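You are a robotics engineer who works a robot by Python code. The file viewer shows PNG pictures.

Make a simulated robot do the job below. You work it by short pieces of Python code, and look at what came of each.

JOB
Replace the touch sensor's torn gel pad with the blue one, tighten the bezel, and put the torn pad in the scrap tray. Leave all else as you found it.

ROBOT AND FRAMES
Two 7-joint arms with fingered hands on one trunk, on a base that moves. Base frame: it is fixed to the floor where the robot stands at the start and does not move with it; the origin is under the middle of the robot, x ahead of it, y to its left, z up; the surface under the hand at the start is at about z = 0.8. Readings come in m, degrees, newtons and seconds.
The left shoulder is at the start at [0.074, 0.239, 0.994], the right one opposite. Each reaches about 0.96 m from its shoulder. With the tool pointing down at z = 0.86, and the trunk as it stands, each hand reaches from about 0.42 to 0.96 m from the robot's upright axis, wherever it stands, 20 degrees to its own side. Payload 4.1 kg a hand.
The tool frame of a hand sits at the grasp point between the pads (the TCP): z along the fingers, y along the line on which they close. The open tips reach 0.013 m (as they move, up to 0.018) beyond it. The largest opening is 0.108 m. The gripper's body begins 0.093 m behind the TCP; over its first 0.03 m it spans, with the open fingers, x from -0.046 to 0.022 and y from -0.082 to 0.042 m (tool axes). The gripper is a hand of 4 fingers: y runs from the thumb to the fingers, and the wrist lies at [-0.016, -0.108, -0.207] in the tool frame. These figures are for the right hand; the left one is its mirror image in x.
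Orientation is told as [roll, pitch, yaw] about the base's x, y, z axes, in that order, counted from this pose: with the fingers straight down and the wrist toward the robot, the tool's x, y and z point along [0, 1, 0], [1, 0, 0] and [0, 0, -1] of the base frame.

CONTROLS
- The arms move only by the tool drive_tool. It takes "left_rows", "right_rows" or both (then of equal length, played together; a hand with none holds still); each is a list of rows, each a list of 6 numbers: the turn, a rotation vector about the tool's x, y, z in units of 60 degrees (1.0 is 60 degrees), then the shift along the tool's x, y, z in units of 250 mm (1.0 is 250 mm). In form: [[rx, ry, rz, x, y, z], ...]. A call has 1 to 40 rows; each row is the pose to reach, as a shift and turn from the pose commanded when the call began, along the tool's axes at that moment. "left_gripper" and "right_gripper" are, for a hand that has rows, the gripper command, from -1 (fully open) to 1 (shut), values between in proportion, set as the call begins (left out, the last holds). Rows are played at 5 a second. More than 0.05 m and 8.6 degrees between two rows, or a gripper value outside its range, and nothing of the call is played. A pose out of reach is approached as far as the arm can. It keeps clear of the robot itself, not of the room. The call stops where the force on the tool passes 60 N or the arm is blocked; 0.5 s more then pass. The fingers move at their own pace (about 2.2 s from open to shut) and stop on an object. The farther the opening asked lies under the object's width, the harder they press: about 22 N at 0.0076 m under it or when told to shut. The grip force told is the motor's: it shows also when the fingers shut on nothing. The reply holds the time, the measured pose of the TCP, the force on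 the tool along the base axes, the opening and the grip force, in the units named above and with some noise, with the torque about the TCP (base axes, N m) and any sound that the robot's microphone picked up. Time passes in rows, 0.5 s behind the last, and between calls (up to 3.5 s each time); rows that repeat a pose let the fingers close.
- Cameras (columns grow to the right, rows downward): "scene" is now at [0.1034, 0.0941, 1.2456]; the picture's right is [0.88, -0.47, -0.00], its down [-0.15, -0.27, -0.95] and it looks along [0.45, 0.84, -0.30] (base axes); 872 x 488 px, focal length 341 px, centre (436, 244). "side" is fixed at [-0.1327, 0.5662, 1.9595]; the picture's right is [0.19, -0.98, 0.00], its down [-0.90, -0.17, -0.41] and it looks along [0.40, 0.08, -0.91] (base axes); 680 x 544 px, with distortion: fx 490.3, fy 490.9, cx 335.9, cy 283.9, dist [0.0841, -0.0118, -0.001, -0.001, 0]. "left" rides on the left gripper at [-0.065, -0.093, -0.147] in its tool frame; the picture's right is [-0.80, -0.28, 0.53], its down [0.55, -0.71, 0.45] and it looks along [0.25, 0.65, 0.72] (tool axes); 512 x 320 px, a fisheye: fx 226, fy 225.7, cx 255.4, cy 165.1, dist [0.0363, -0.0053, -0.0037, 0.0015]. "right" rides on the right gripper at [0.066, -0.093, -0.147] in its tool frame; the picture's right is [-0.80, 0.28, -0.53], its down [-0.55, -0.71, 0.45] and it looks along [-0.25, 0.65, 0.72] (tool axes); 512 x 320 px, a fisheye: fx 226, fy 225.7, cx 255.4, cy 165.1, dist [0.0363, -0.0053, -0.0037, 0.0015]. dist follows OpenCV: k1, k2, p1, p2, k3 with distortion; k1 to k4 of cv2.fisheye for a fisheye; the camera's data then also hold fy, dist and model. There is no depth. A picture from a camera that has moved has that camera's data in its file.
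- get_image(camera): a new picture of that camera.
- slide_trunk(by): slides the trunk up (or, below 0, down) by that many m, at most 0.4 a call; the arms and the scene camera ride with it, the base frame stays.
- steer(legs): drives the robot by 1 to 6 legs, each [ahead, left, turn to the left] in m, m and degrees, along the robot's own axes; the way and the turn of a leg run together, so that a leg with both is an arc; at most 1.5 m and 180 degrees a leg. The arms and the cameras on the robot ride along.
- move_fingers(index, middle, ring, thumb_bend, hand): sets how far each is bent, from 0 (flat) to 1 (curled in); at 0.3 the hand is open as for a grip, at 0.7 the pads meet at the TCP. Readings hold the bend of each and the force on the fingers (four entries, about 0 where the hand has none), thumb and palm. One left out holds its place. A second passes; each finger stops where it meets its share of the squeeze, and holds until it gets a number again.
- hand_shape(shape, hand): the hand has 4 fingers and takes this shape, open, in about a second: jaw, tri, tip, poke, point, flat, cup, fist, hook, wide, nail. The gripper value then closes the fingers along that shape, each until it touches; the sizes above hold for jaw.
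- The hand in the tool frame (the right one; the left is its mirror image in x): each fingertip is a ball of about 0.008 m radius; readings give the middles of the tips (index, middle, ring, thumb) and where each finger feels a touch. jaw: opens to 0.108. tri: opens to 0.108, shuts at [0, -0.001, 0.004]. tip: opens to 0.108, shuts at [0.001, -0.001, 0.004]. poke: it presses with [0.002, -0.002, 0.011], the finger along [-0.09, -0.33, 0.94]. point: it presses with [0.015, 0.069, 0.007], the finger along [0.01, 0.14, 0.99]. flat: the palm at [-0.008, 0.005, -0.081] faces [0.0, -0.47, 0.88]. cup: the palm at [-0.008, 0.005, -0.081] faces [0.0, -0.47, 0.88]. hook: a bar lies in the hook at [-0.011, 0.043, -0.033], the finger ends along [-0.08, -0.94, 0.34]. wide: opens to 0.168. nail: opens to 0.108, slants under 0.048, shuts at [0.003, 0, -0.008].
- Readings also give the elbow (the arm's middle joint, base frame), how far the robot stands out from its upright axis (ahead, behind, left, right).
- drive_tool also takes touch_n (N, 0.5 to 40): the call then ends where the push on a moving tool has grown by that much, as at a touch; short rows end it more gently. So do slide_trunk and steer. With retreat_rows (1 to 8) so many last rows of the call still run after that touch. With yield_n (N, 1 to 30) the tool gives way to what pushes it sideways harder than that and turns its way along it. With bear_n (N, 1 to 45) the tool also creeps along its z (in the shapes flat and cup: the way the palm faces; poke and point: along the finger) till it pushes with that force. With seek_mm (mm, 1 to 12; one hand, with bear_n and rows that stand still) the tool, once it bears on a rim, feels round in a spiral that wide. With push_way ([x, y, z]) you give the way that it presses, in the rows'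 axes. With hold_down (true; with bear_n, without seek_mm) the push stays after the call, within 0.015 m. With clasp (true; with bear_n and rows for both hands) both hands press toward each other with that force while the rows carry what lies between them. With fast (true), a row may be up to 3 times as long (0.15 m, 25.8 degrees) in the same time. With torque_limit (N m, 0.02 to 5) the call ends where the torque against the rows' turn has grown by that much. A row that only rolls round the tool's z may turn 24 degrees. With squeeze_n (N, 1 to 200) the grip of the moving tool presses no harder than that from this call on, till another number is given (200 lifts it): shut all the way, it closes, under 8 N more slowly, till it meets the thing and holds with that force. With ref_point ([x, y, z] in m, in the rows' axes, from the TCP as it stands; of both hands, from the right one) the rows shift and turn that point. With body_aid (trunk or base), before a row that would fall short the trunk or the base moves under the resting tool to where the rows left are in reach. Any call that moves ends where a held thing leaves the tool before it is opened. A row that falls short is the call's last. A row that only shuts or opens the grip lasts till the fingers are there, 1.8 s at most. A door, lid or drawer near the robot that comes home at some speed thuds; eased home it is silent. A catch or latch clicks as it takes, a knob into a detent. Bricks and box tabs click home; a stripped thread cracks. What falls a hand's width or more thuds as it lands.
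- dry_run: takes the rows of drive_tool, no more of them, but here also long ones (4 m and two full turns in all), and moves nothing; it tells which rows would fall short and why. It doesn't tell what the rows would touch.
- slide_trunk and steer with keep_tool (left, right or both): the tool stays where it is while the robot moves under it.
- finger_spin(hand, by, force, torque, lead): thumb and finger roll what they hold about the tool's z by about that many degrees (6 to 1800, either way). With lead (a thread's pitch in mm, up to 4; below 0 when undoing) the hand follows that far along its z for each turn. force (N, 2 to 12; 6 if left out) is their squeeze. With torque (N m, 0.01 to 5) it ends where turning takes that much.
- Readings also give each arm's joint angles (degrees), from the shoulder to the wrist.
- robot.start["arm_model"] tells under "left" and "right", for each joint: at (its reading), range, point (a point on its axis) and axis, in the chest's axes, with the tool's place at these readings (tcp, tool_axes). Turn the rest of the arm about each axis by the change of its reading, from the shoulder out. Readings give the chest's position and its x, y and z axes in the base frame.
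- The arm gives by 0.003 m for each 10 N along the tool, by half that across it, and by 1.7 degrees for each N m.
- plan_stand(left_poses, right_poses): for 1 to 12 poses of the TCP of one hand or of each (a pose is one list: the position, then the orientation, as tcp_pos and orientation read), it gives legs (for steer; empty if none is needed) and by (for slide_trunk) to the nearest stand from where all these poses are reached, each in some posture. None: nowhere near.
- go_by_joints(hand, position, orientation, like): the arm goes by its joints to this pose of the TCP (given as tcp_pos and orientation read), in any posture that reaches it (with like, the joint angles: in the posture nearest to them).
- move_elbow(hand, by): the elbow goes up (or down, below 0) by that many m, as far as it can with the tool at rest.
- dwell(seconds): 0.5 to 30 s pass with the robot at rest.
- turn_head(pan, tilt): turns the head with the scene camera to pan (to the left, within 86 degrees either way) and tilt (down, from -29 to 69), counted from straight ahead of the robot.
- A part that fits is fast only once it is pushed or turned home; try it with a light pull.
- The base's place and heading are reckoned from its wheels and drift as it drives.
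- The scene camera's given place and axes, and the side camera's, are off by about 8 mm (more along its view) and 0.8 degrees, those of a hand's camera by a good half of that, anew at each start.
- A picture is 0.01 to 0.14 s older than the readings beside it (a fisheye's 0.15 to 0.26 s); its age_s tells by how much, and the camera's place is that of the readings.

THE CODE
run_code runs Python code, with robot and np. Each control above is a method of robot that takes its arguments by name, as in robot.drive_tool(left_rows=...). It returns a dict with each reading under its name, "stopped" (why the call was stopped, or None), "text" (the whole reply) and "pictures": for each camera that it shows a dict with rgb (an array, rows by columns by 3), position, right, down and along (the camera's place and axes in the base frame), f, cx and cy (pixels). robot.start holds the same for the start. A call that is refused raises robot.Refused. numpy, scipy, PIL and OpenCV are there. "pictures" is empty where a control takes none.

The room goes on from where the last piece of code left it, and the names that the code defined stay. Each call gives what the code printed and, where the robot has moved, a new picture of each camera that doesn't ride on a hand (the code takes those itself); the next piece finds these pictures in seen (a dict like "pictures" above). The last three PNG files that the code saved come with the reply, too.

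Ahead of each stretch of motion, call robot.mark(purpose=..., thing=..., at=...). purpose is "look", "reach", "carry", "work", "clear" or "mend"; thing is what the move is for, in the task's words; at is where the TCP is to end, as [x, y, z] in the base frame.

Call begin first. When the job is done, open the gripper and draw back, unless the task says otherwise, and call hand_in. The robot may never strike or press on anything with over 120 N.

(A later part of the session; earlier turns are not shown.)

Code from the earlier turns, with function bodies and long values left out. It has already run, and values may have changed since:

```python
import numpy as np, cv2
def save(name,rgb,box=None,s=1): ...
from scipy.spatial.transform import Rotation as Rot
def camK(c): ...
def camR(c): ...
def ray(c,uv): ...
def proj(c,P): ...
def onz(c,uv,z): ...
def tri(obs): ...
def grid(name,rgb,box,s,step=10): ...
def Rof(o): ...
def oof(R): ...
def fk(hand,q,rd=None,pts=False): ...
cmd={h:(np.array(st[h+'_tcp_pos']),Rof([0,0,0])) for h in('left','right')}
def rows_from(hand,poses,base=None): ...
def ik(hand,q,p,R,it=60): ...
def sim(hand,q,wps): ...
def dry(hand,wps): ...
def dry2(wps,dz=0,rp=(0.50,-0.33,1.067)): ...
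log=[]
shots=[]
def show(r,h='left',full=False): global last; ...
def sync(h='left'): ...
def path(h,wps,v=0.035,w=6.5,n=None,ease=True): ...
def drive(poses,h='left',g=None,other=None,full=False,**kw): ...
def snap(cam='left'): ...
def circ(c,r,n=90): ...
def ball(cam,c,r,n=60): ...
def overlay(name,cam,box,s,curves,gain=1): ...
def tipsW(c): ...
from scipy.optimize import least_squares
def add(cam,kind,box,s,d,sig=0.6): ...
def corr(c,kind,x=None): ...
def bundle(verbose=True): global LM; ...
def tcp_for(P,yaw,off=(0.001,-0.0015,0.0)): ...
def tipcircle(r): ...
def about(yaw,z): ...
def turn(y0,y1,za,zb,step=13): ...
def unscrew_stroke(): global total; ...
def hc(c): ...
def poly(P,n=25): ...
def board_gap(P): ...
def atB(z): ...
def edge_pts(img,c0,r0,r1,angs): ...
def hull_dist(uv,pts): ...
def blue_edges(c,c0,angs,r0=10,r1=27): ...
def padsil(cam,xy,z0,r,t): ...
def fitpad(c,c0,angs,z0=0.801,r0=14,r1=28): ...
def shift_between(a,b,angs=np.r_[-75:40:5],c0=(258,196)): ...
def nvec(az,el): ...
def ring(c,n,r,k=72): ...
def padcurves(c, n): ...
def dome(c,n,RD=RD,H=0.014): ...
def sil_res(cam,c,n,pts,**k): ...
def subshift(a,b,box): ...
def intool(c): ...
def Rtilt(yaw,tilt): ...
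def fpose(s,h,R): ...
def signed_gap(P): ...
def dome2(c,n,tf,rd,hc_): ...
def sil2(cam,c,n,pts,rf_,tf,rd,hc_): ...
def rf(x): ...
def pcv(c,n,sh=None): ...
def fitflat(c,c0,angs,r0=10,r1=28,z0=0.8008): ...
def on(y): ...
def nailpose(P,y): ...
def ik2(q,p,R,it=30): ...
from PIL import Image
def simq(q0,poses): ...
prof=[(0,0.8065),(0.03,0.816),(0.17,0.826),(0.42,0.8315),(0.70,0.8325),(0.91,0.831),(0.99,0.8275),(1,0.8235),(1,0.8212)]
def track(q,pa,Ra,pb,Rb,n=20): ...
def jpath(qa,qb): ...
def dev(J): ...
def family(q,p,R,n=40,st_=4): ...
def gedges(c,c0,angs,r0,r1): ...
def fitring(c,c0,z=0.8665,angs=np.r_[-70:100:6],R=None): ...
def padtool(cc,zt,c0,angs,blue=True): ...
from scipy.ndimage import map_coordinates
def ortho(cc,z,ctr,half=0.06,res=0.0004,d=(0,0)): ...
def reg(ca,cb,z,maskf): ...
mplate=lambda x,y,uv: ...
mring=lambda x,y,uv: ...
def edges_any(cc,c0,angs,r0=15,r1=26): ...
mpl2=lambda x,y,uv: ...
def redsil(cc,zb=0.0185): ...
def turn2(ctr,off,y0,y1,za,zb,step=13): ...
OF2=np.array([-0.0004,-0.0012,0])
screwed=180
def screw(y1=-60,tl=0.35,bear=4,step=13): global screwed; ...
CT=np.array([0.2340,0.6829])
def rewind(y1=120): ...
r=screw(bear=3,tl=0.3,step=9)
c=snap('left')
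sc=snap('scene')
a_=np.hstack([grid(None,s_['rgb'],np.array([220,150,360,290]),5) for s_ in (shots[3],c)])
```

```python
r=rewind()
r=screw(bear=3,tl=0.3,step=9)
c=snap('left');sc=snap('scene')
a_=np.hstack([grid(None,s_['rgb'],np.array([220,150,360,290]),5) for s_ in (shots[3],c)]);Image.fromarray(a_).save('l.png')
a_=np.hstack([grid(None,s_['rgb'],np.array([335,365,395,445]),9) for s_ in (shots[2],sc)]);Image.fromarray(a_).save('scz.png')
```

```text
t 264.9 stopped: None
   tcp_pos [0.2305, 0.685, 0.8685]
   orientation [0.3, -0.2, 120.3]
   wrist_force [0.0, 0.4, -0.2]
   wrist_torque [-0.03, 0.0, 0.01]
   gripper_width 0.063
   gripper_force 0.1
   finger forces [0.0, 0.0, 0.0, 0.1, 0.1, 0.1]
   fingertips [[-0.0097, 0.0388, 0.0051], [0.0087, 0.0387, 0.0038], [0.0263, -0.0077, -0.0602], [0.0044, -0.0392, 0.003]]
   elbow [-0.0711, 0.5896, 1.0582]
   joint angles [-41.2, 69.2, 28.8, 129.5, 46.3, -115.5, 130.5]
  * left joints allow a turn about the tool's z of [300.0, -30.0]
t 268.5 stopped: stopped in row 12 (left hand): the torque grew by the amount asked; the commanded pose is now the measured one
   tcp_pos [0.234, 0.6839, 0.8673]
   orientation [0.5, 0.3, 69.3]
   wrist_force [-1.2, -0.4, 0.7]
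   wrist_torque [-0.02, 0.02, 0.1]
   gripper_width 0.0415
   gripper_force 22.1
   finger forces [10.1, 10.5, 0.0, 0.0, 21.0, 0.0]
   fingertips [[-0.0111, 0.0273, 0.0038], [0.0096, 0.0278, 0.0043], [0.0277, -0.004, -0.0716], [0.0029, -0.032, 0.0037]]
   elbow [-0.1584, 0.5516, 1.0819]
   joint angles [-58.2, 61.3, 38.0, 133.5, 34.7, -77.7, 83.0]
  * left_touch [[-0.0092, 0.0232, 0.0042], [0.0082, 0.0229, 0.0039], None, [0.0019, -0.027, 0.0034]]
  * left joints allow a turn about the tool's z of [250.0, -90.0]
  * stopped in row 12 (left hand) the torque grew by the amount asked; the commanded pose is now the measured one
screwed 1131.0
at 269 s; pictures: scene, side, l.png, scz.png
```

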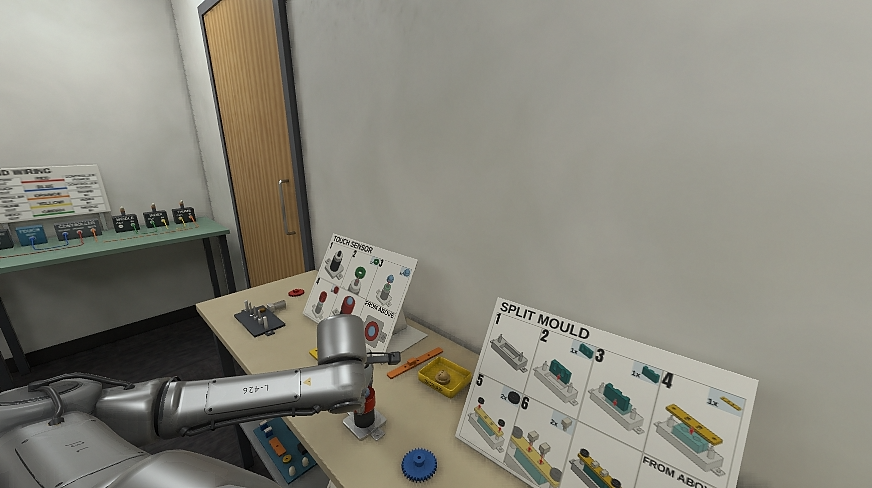

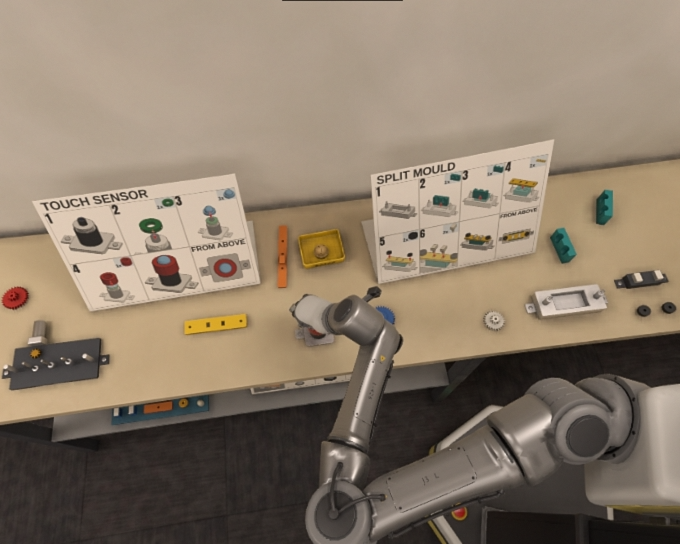

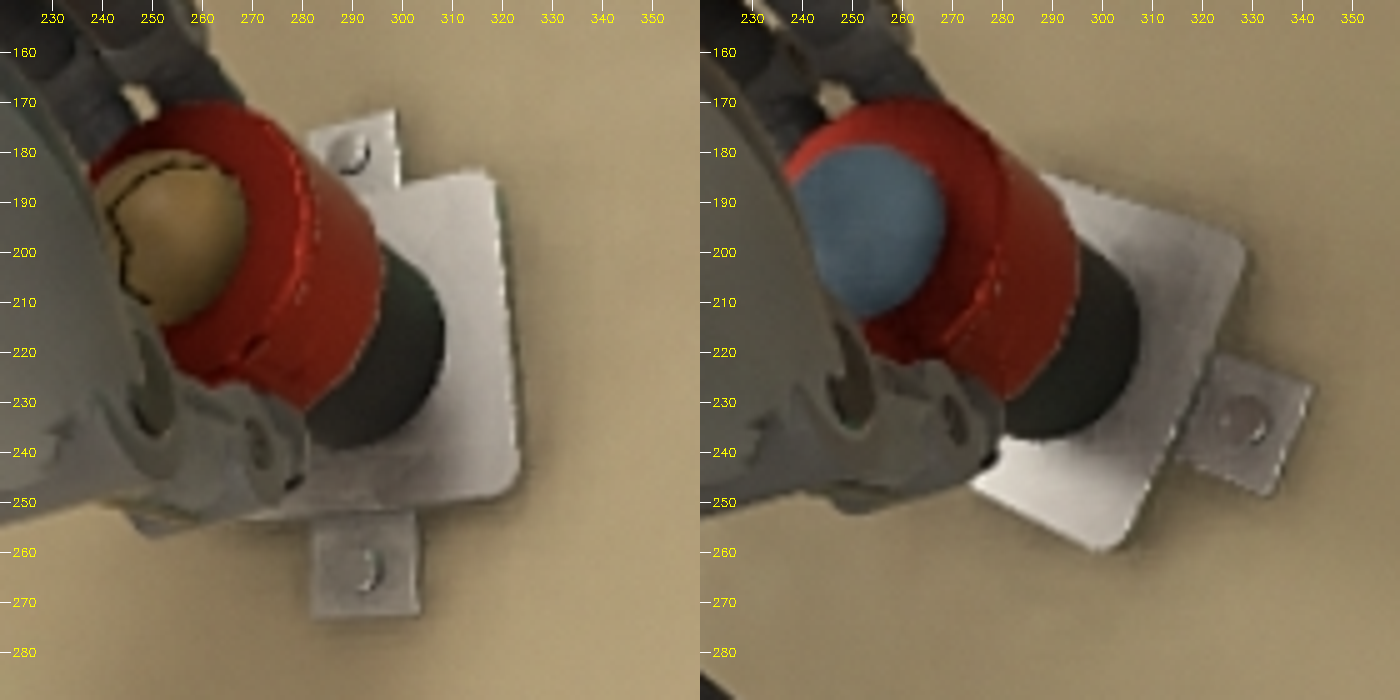

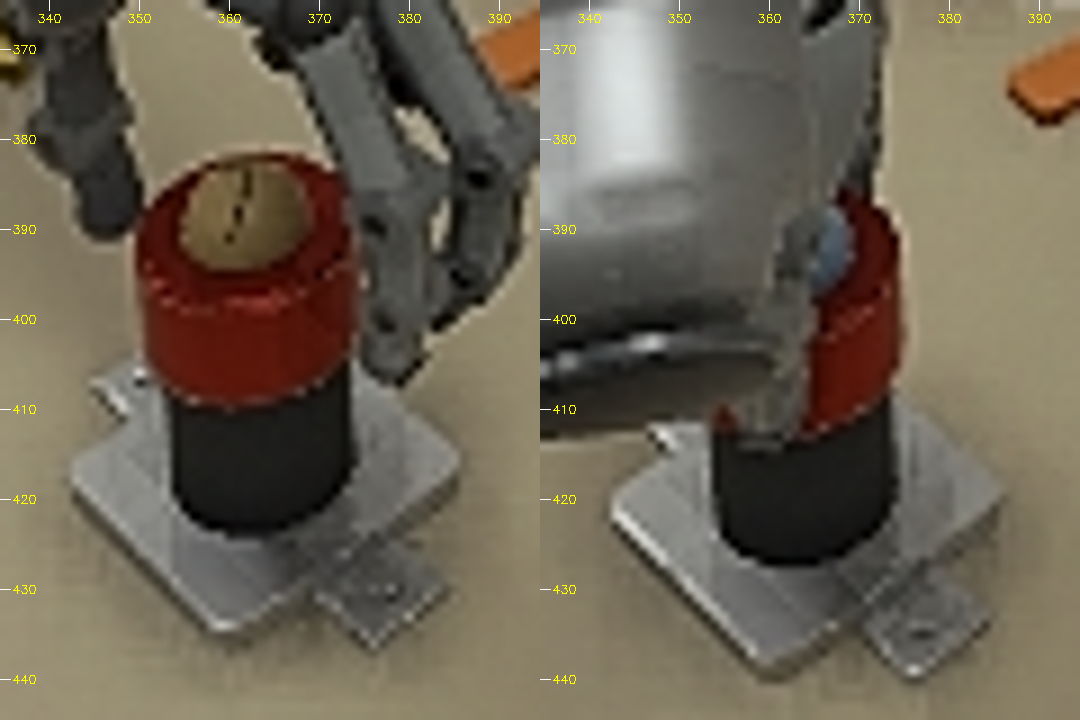

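```python
sync();p0,Rc=cmd['left'];o0=oof(Rc)
c0=p0+Rc@OF2
ps=[]
for k in range(1,16):
    Rk=Rot.from_euler('z',-2.0*k,degrees=True).as_matrix()@Rc
    ps.append((c0-Rk@OF2,Rk))
r=drive(ps,torque_limit=0.4)
print('turned',o0[2]-r['left_orientation'][2],r.get('heard'))
c2=snap('left')
a_=np.hstack([grid(None,s_['rgb'],np.array([220,150,360,290]),5) for s_ in (c,c2)]);Image.fromarray(a_).save('l.png')
```

```text
t 269.9 stopped: stopped in row 4 (left hand): the torque grew by the amount asked; the commanded pose is now the measured one
   tcp_pos [0.2337, 0.6834, 0.8674]
   orientation [0.4, -0.1, 64.8]
   wrist_force [-1.8, 1.1, 0.0]
   wrist_torque [0.01, -0.03, 0.3]
   gripper_width 0.0413
   gripper_force 22.2
   finger forces [11.5, 12.5, 0.0, 0.0, 21.5, 0.0]
   fingertips [[-0.009, 0.0293, 0.0045], [0.0096, 0.0278, 0.0043], [0.0277, -0.004, -0.0716], [0.0029, -0.032, 0.0037]]
   elbow [-0.164, 0.5433, 1.0578]
   joint angles [-55.1, 57.3, 39.1, 133.7, 35.0, -77.6, 74.5]
  * left_touch [[-0.0074, 0.0247, 0.0035], [0.0083, 0.0244, 0.0041], None, [0.0018, -0.0252, 0.0026]]
  * left joints allow a turn about the tool's z of [240.0, -90.0]
  * stopped in row 4 (left hand) the torque grew by the amount asked; the commanded pose is now the measured one
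turned 4.5 None
at 270 s; pictures: scene, side, l.png
```

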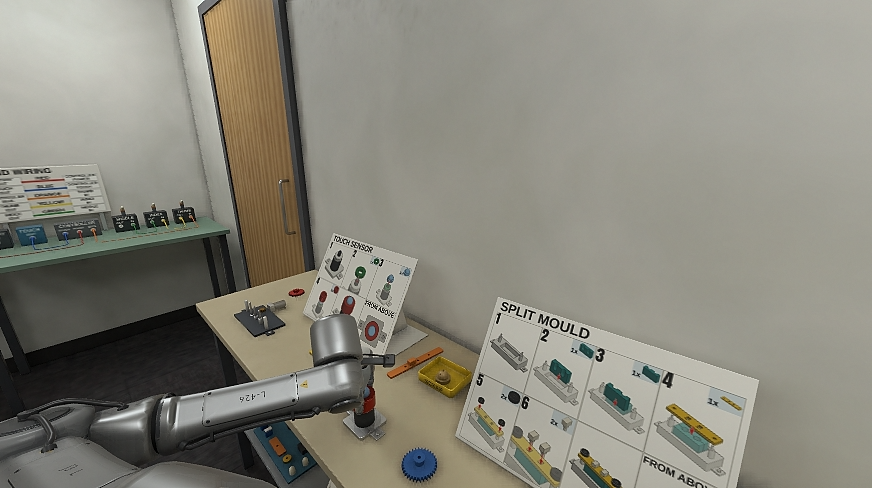

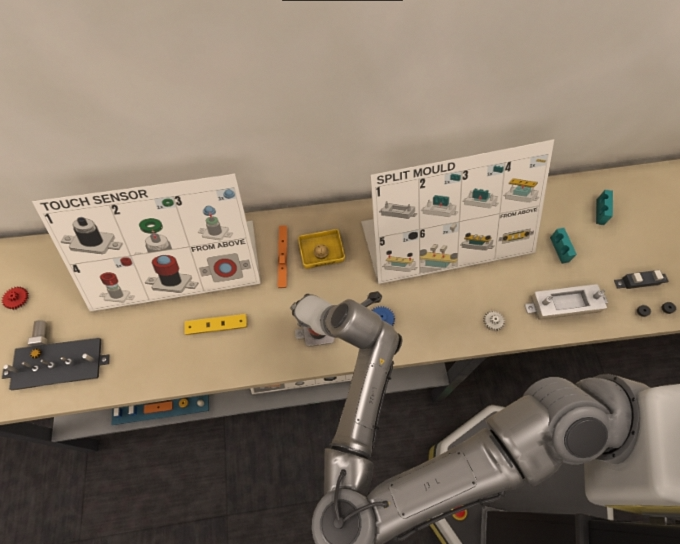

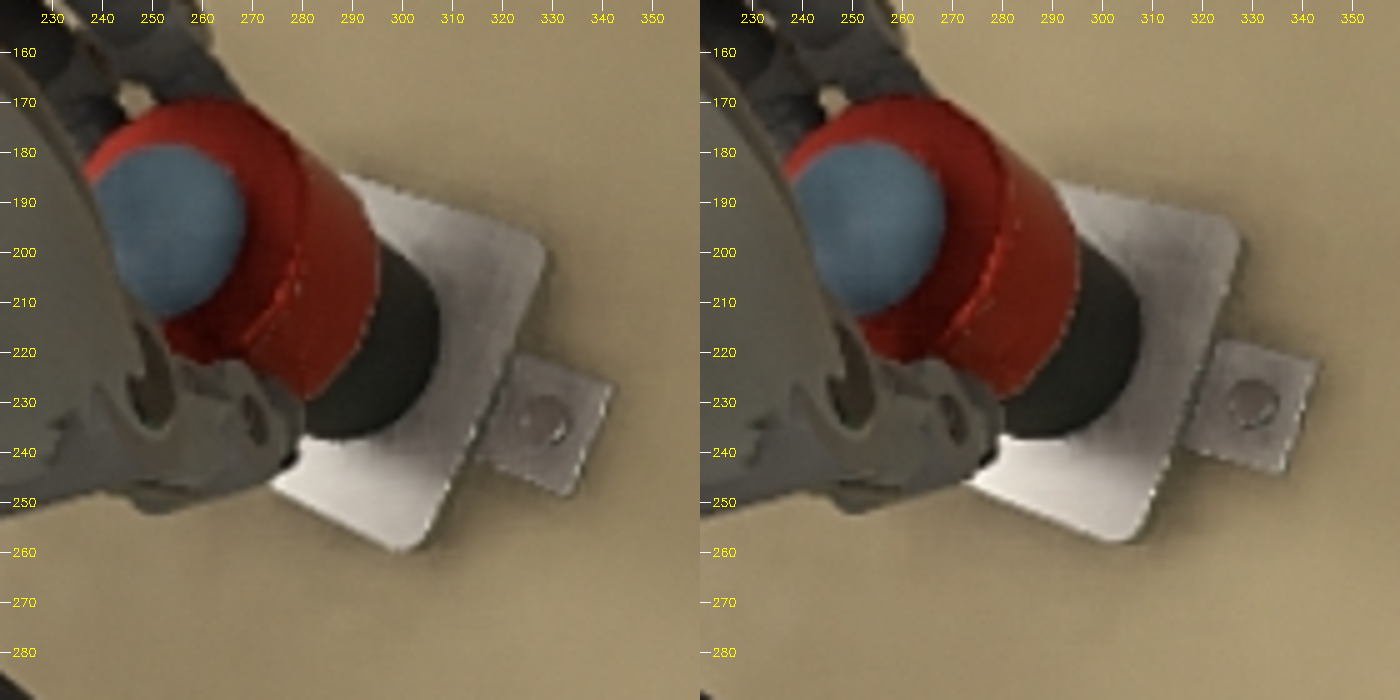

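```python
def scan(img,P0,dd,L=5):
    rr=np.arange(-L,L,0.1);P=P0+np.outer(rr,dd);v=map_coordinates(img,[P[:,1],P[:,0]],order=1)
    g=np.convolve(np.gradient(v),np.ones(7)/7,'same');g[:5]=0;g[-5:]=0;k=g.argmax();lo,hi=max(0,k-18),min(len(rr),k+19);w=np.clip(g[lo:hi]-0.25*g[k],0,None)
    return P0+dd*(rr[lo:hi]@w/w.sum())
def bezel_h(cc,show_=False):
    h=hc(cc);im=cc['rgb'].astype(float);Rt=Rof(cc['ori'])
    red=(im[...,0]-im[...,1]);lum=im.sum(2)
    x=np.array([0.234,0.683,0.8505+(cc['tcp'][2]-0.8686)]);ZB=0.808
    camdir=np.array(h['position'])[:2]-x[:2];a0=np.arctan2(camdir[1],camdir[0])
    def arc(xy,z,R,a): return np.c_[xy[0]+R*np.cos(a0+a),xy[1]+R*np.sin(a0+a),np.full(len(a),z)]
    aa=np.radians(np.r_[-52:53:4]);ab=np.radians(np.r_[-32:33:4]);at=np.radians(np.r_[-200:-125:5])
    for it in range(3):
        E=[]
        for z,R,a,img in ((ZB,0.0215,aa,lum),(x[2],0.0248,ab,-red)):
            U=proj(h,arc(x,z,R,a));V=proj(h,arc(x,z,R+0.001,a));T_=np.gradient(U,axis=0);N=np.c_[T_[:,1],-T_[:,0]];N/=np.linalg.norm(N,axis=1)[:,None];N*=np.sign(((V-U)*N).sum(1))[:,None]
            E.append(np.array([scan(img,u,n_,5 if it==0 else 3) for u,n_ in zip(U,N)]))
        # side silhouette of the bezel pins the axis sideways
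        def res(x):
            r1=hull_dist(proj(h,arc(x,ZB,0.0215,np.radians(np.r_[0:360:3]))),E[0]);r2=hull_dist(proj(h,arc(x,x[2],0.0248,np.radians(np.r_[0:360:3]))),E[1]);return np.r_[r1,r2]
        f=least_squares(res,x,x_scale=1e-3,loss='soft_l1',f_scale=.2);x=f.x
    return np.round(x*1000,2),round(float(np.std(f.fun)),2)
for i in (1,3,4,5,6,7,8,9,10,11,12): print('undo',i,shots[i]['ori'][2],shots[i]['tcp'][2],bezel_h(shots[i]))
for i in range(84,len(shots)):
    s_=shots[i]
    if s_['rgb'].shape[1]==512 and s_['tcp'][2]<0.88 and s_['tcp'][1]<0.7: print('do',i,s_['ori'][2],s_['tcp'][2],bezel_h(s_))
```

```text
undo 1 -50.2 0.8686 (array([234.32, 684.22, 849.19]), 0.18)
undo 3 -50.2 0.8686 (array([234.19, 684.72, 849.36]), 0.16)
undo 4 -29.7 0.869 (array([234.37, 683.83, 849.33]), 0.17)
undo 5 125.1 0.8696 (array([233.91, 680.8 , 850.45]), 0.21)
undo 6 120.0 0.8719 (array([234.26, 681.06, 851.16]), 0.17)
undo 7 120.0 0.8735 (array([234.41, 681.28, 852.32]), 0.18)
undo 8 120.2 0.8723 (array([233.55, 681.99, 853.05]), 0.14)
undo 9 120.1 0.8736 (array([232.91, 682.81, 854.26]), 0.25)
undo 10 119.9 0.874 (array([234.48, 682.03, 855.18]), 0.17)
undo 11 119.9 0.8744 (array([234.56, 682.16, 855.22]), 0.18)
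undo 12 120.1 0.8768 (array([234. , 681.1, 856.1]), 0.17)
do 86 120.0 0.8758 (array([233.98, 681.45, 855.81]), 0.17)
do 88 -59.7 0.8741 (array([235.72, 683.9 , 854.76]), 0.17)
do 90 -60.3 0.8682 (array([234.08, 683.54, 852.33]), 0.16)
do 92 -60.0 0.8704 (array([234.19, 684.55, 850.43]), 0.15)
do 94 -60.0 0.8673 (array([234.88, 683.45, 849.49]), 0.16)
do 96 69.3 0.8673 (array([232.53, 682.57, 848.74]), 0.15)
do 98 64.8 0.8674 (array([232.69, 682.54, 848.8 ]), 0.17)
at 270 s; pictures: none, as the robot has not moved
```

```python
import matplotlib
def prof(cc):
    h=hc(cc);im=cc['rgb'].astype(float);Rt=Rof(cc['ori']);red=im[...,0]-im[...,1]
    x=bezel_h(cc)[0]/1000
    out=[]
    for z,a in ((x[2],np.radians(np.arange(-205,-60,1.))),(x[2]+0.028,np.radians(np.arange(60,150,1.)))):
        D=np.c_[np.cos(a),np.sin(a),0*a]@Rt.T;D[:,2]=0;ctr=np.r_[x[:2],z]
        U=proj(h,ctr+0.0248*D);V=proj(h,ctr+0.0258*D);T_=np.gradient(U,axis=0);N=np.c_[T_[:,1],-T_[:,0]];N/=np.linalg.norm(N,axis=1)[:,None];N*=np.sign(((V-U)*N).sum(1))[:,None]
        e=np.array([(scan(-red,u,n_,3)-u)@n_ for u,n_ in zip(U,N)]);out.append((np.degrees(a),e))
    return out
try:
    import matplotlib.pyplot as plt
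    fig,ax=plt.subplots(2,1,figsize=(12,8))
    for i in (96,98,94):
        for k,(a,e) in enumerate(prof(shots[i])): ax[k].plot(a,e,label=str(i));ax[k].grid(True);ax[k].legend()
    fig.savefig('p.png')
except Exception as e_: print(e_)
a_=np.hstack([grid(None,np.clip(s_['rgb']*1.6,0,255).astype(np.uint8),np.array([240,162,305,237]),12) for s_ in (shots[96],shots[98])]);Image.fromarray(a_).save('l.png')
```

```text
Traceback (most recent call last):
  File "code104", line 2, in <module>
    import matplotlib
ModuleNotFoundError: No module named 'matplotlib'
at 270 s; pictures: none, as the robot has not moved
```

```python
def prof(cc):
    h=hc(cc);im=cc['rgb'].astype(float);Rt=Rof(cc['ori']);red=im[...,0]-im[...,1]
    x=bezel_h(cc)[0]/1000
    out=[]
    for z,a in ((x[2],np.radians(np.arange(-200,-75,1.))),(x[2]+0.028,np.radians(np.arange(55,150,1.)))):
        D=np.c_[np.cos(a),np.sin(a),0*a]@Rt.T;D[:,2]=0;ctr=np.r_[x[:2],z]
        U=proj(h,ctr+0.0248*D);V=proj(h,ctr+0.0258*D);T_=np.gradient(U,axis=0);N=np.c_[T_[:,1],-T_[:,0]];N/=np.linalg.norm(N,axis=1)[:,None];N*=np.sign(((V-U)*N).sum(1))[:,None]
        e=np.array([(scan(-red,u,n_,3)-u)@n_ for u,n_ in zip(U,N)]);out.append((np.degrees(a),e))
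    return out
cv=np.full((800,1300,3),255,np.uint8)
for i,col in ((96,(255,0,0)),(98,(0,0,255))):
    for k,(a,e) in enumerate(prof(shots[i])):
        e=np.nan_to_num(e-np.nanmedian(e))
        pts=np.c_[20+(a-a[0])*10,200+400*k-np.clip(e,-1,1)*180].astype(np.int32);cv2.polylines(cv,[pts],False,col,1)
        for t in range(0,130,10): cv2.line(cv,(20+t*10,400*k+20),(20+t*10,400*k+380),(200,200,200),1)
Image.fromarray(cv).save('p.png')
a_=np.hstack([grid(None,np.clip(s_['rgb']*1.6,0,255).astype(np.uint8),np.array([240,162,305,237]),12) for s_ in (shots[96],shots[98])]);Image.fromarray(a_).save('l.png')
```

```text
at 270 s; pictures: p.png, l.png
```

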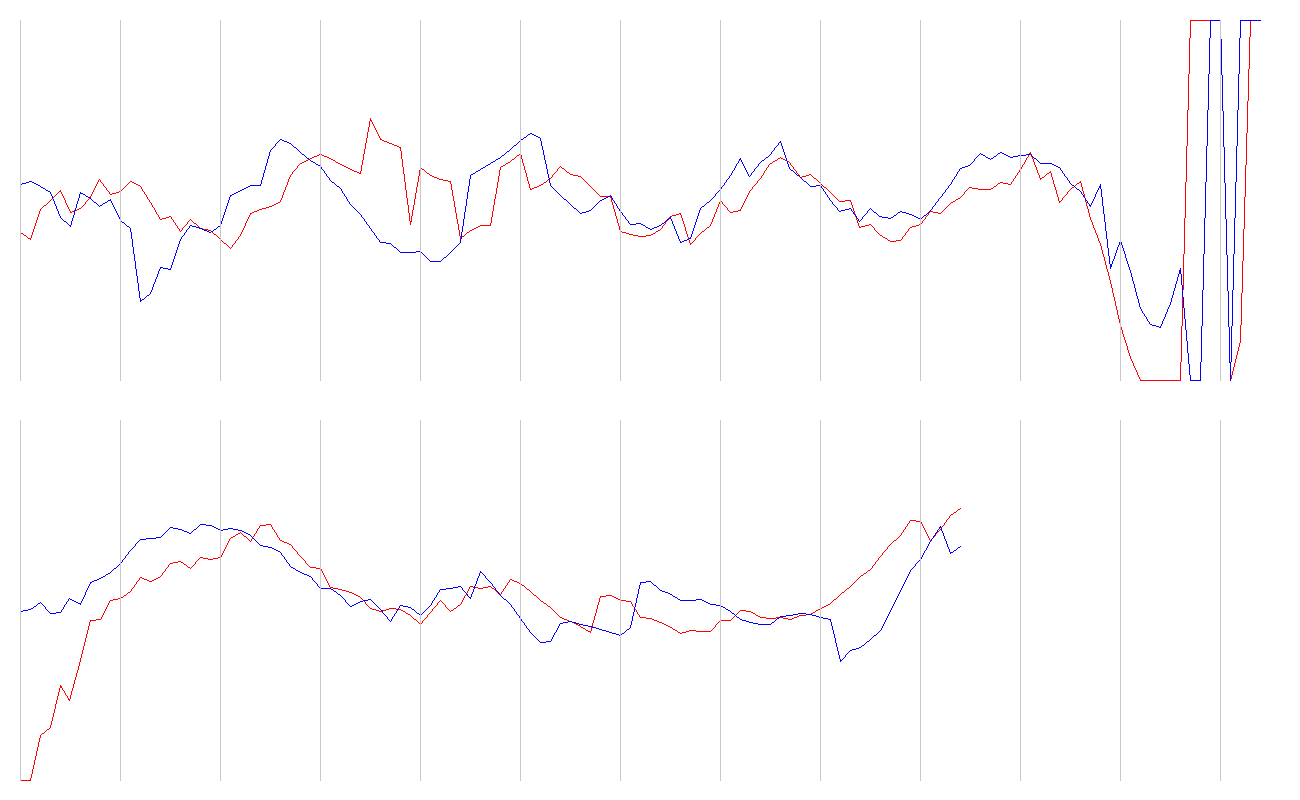

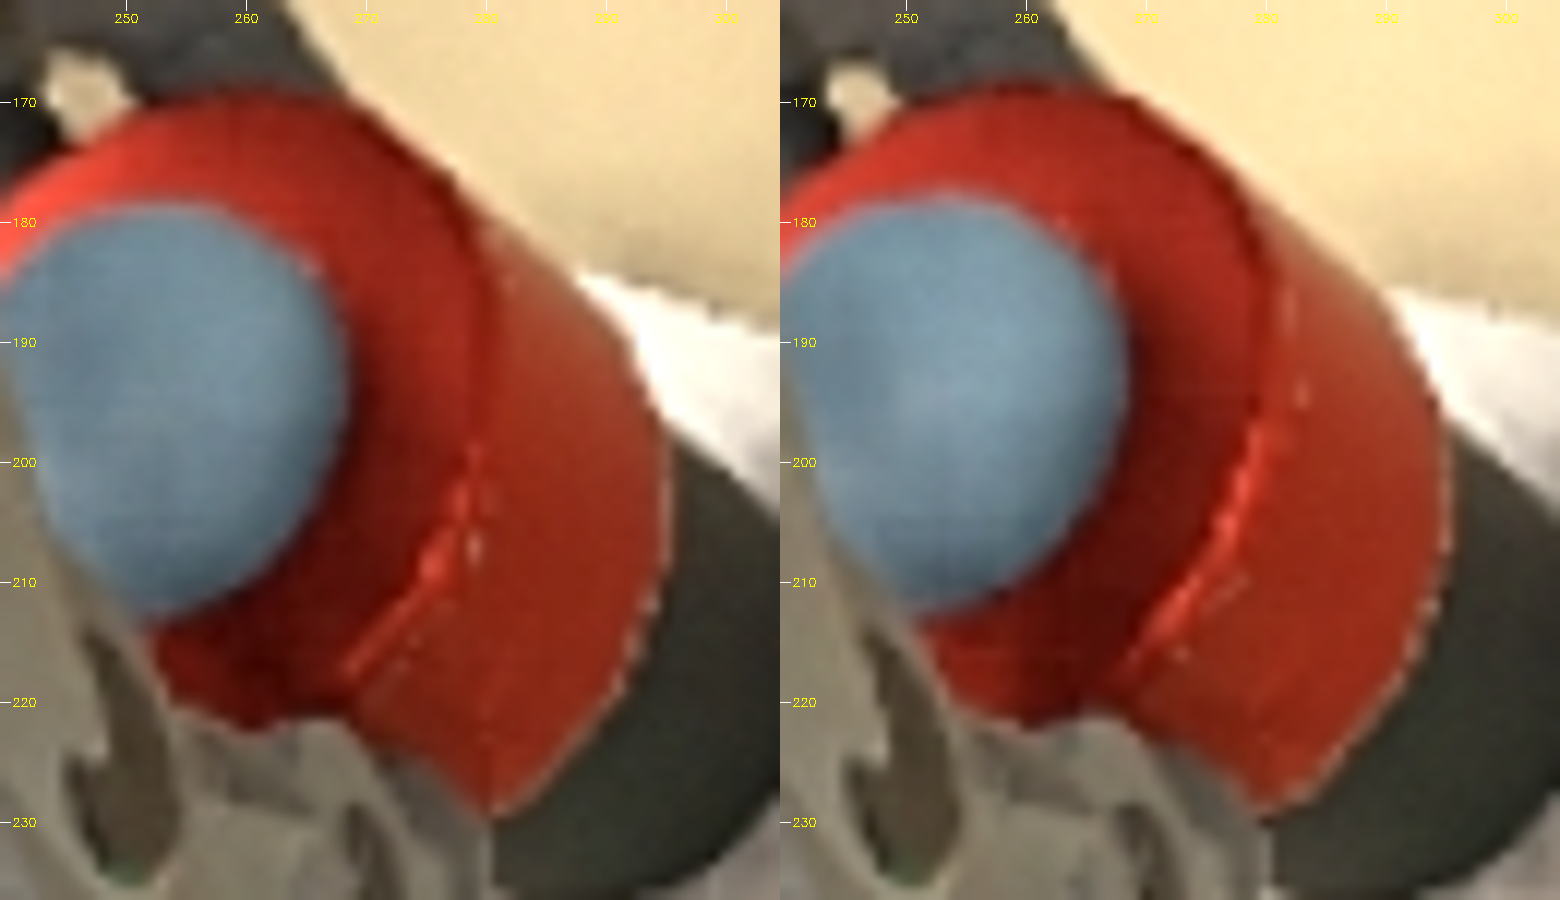

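```python
sync();p0,Rc=cmd['left'];o0=oof(Rc)
end=[0.10,0.70,1.03]
robot.mark(purpose="clear",thing="bezel",at=end)
ps=[(p0,Rc)]*3+path('left',[(p0+[0,0,0.03],o0),(p0+[-0.012,0.002,0.085],[0,0,58]),(end,[0,0,30])],v=0.025)
t_=robot.dry_run(left_rows=rows_from('left',ps))['text'].split('\n')[0];print(t_)
if t_.startswith('every'):
    r=drive(ps,g=-1)
    print(r.get('heard'))
    c=snap('left');sc=snap('scene');sd=snap('side')
    save('l.png',c['rgb'],None,2)
    save('scz.png',sc['rgb'],(290,330,500,488),5)
    save('sdz.png',sd['rgb'],(170,200,430,380),4)
```

```text
every row is in reach
t 275.2 stopped: None
   tcp_pos [0.101, 0.7027, 1.0316]
   orientation [-0.2, 0.0, 29.5]
   wrist_force [-0.6, -0.1, 0.4]
   wrist_torque [0.05, 0.02, 0.03]
   gripper_width 0.1057
   gripper_force 0.0
   finger forces [0.1, 0.0, 0.1, 0.1, 0.1, 0.1]
   fingertips [[-0.0092, 0.0588, 0.0037], [0.0086, 0.0623, 0.0056], [0.0268, -0.0068, -0.0599], [0.0067, -0.0607, 0.0021]]
   elbow [-0.2091, 0.4922, 1.022]
   joint angles [-53.0, 44.6, 89.5, 127.1, 85.1, -93.2, 8.0]
  * left joints allow a turn about the tool's z of [100.0, -80.0]
None
at 275 s; pictures: scene, side, l.png, scz.png, sdz.png
```

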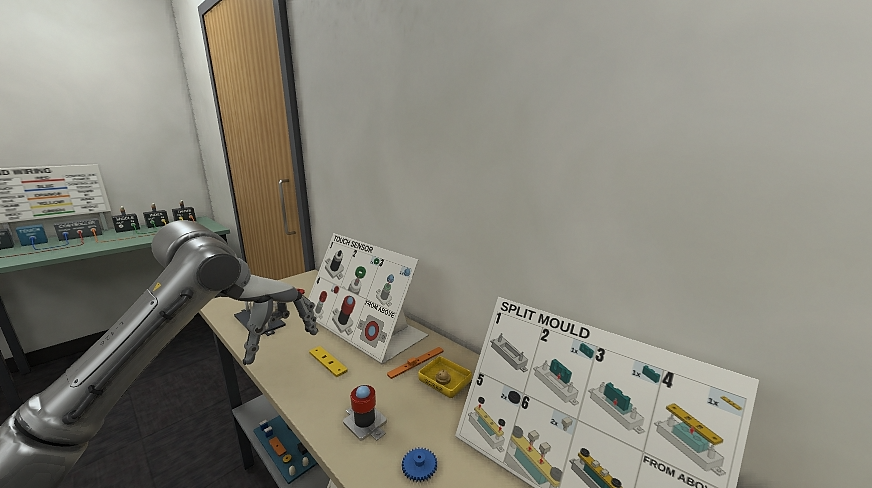

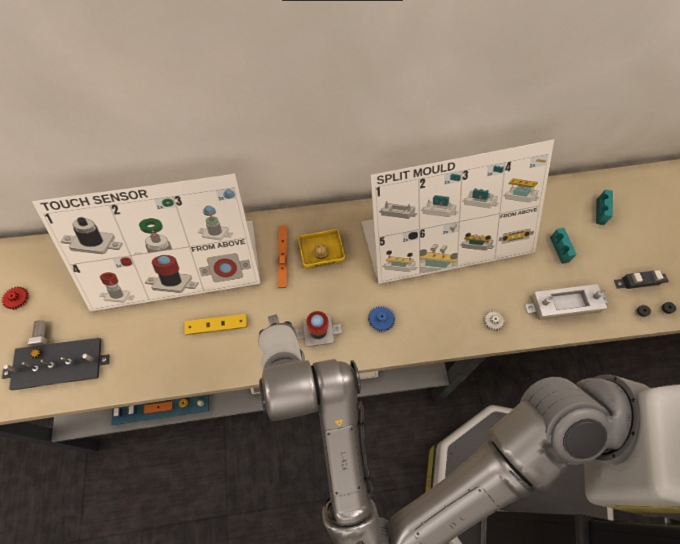

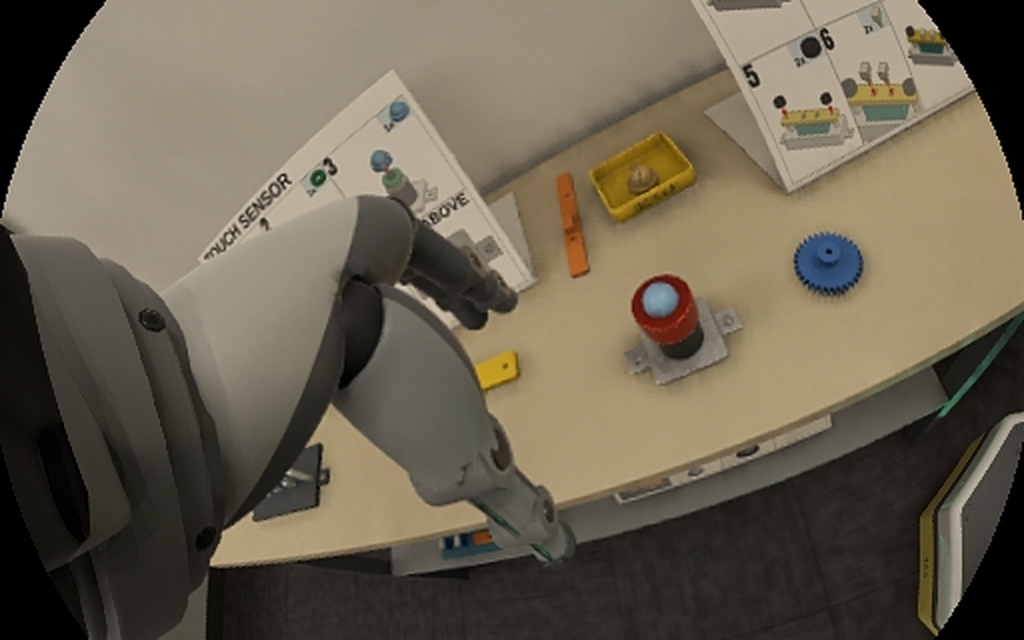

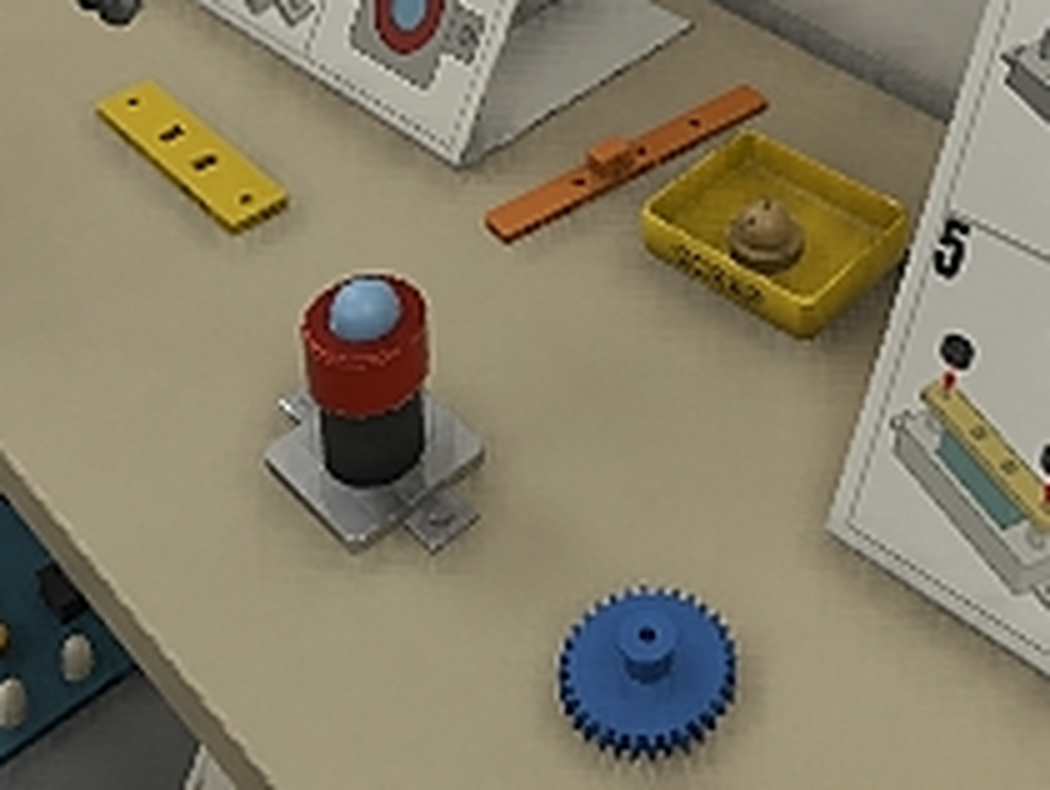

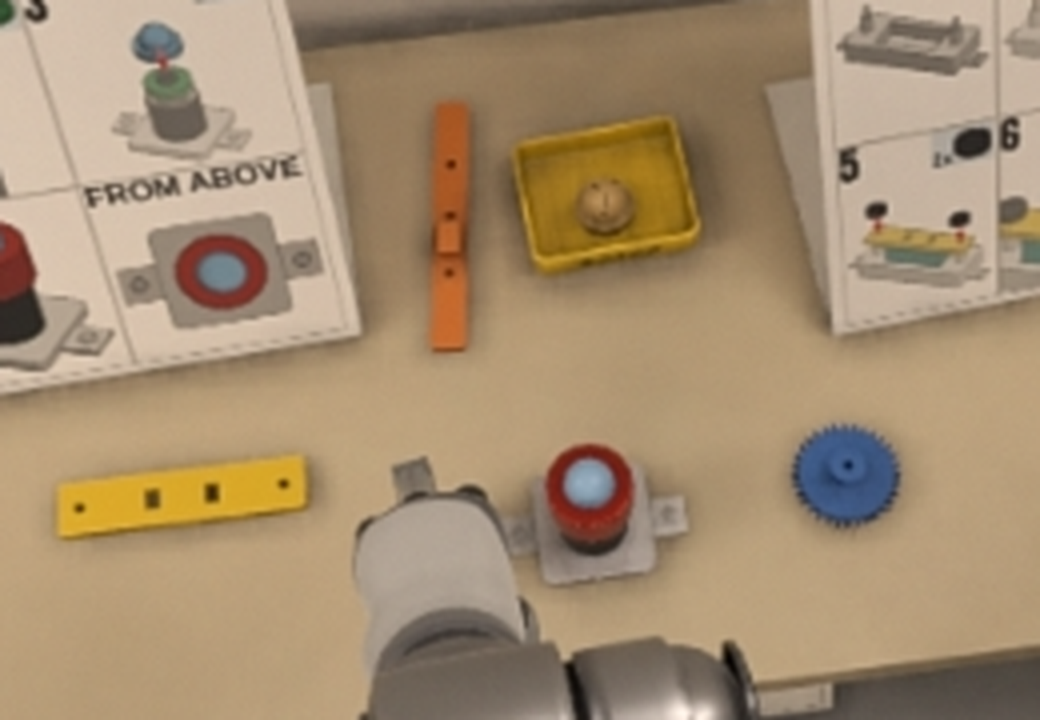

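```python
s0=robot.start['pictures']['side']['rgb'];s1_=sd['rgb']
df=np.abs(cv2.GaussianBlur(s0,(3,3),0).astype(int)-cv2.GaussianBlur(s1_,(3,3),0)).max(2)
st_img=np.vstack([s0[130:420],s1_[130:420],np.repeat(np.clip(df[130:420]*3,0,255).astype(np.uint8)[...,None],3,2)])
save('cmp.png',st_img,None,1.6)
print([(r_['clock'],r_['heard']) for r_ in log if r_.get('heard')])
print(max(np.linalg.norm(r_['left_wrist_force']) for r_ in log if 'left_wrist_force' in r_))
```

```text
[(134.7, 'thud')]
7.759510293826537
at 275 s; pictures: cmp.png
```

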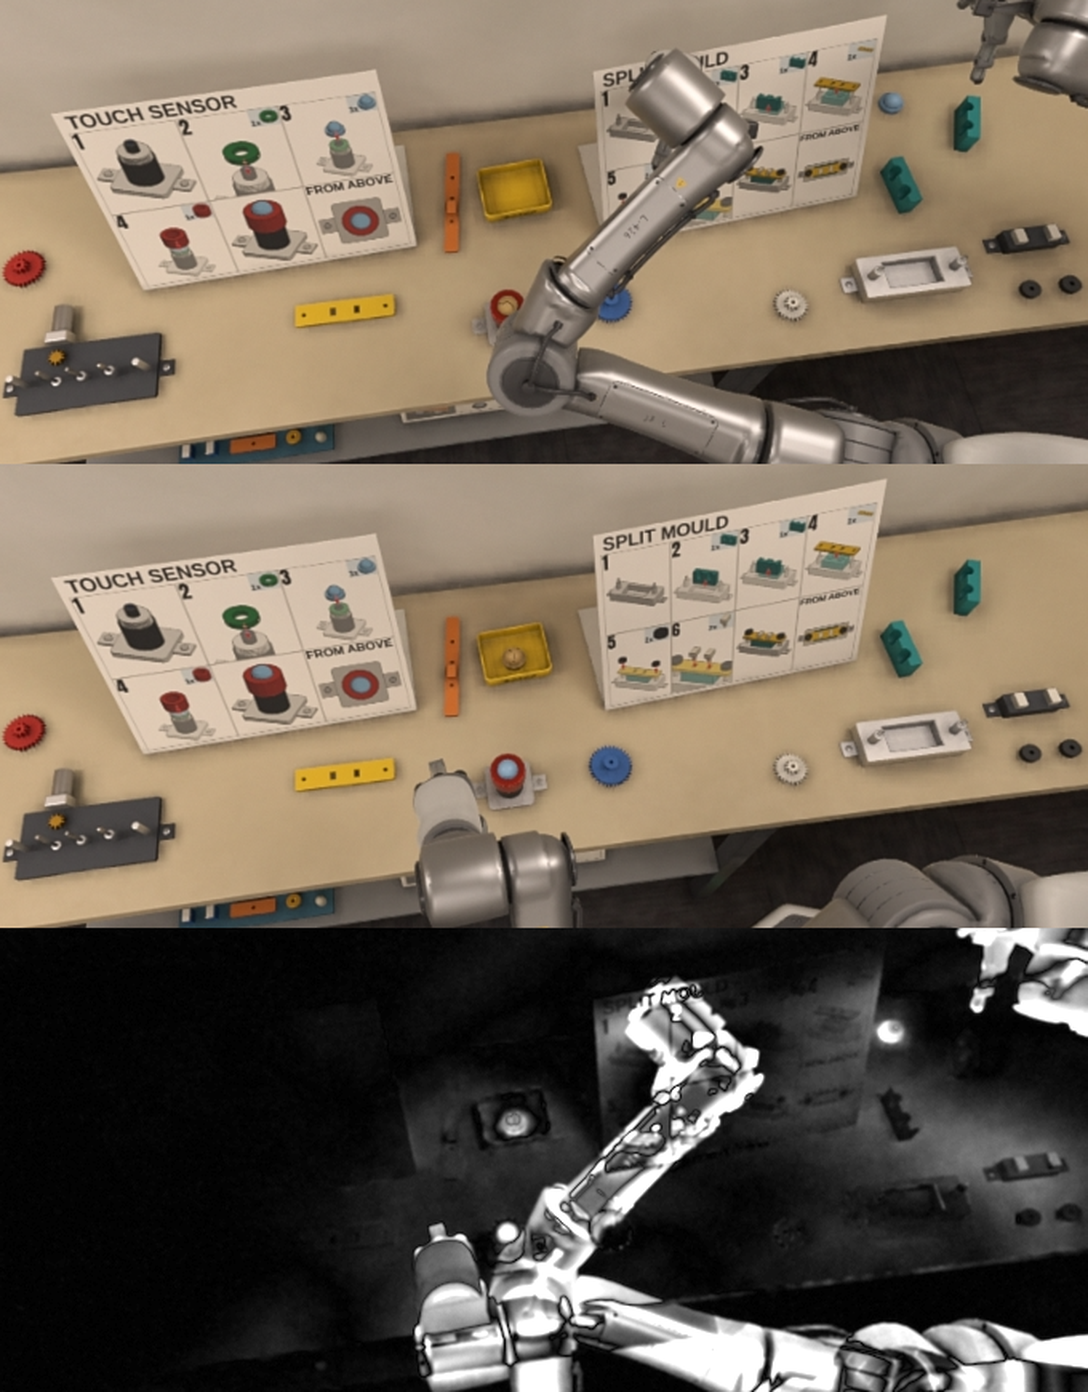

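Request:
hand_in()

```text
Handed in.
```

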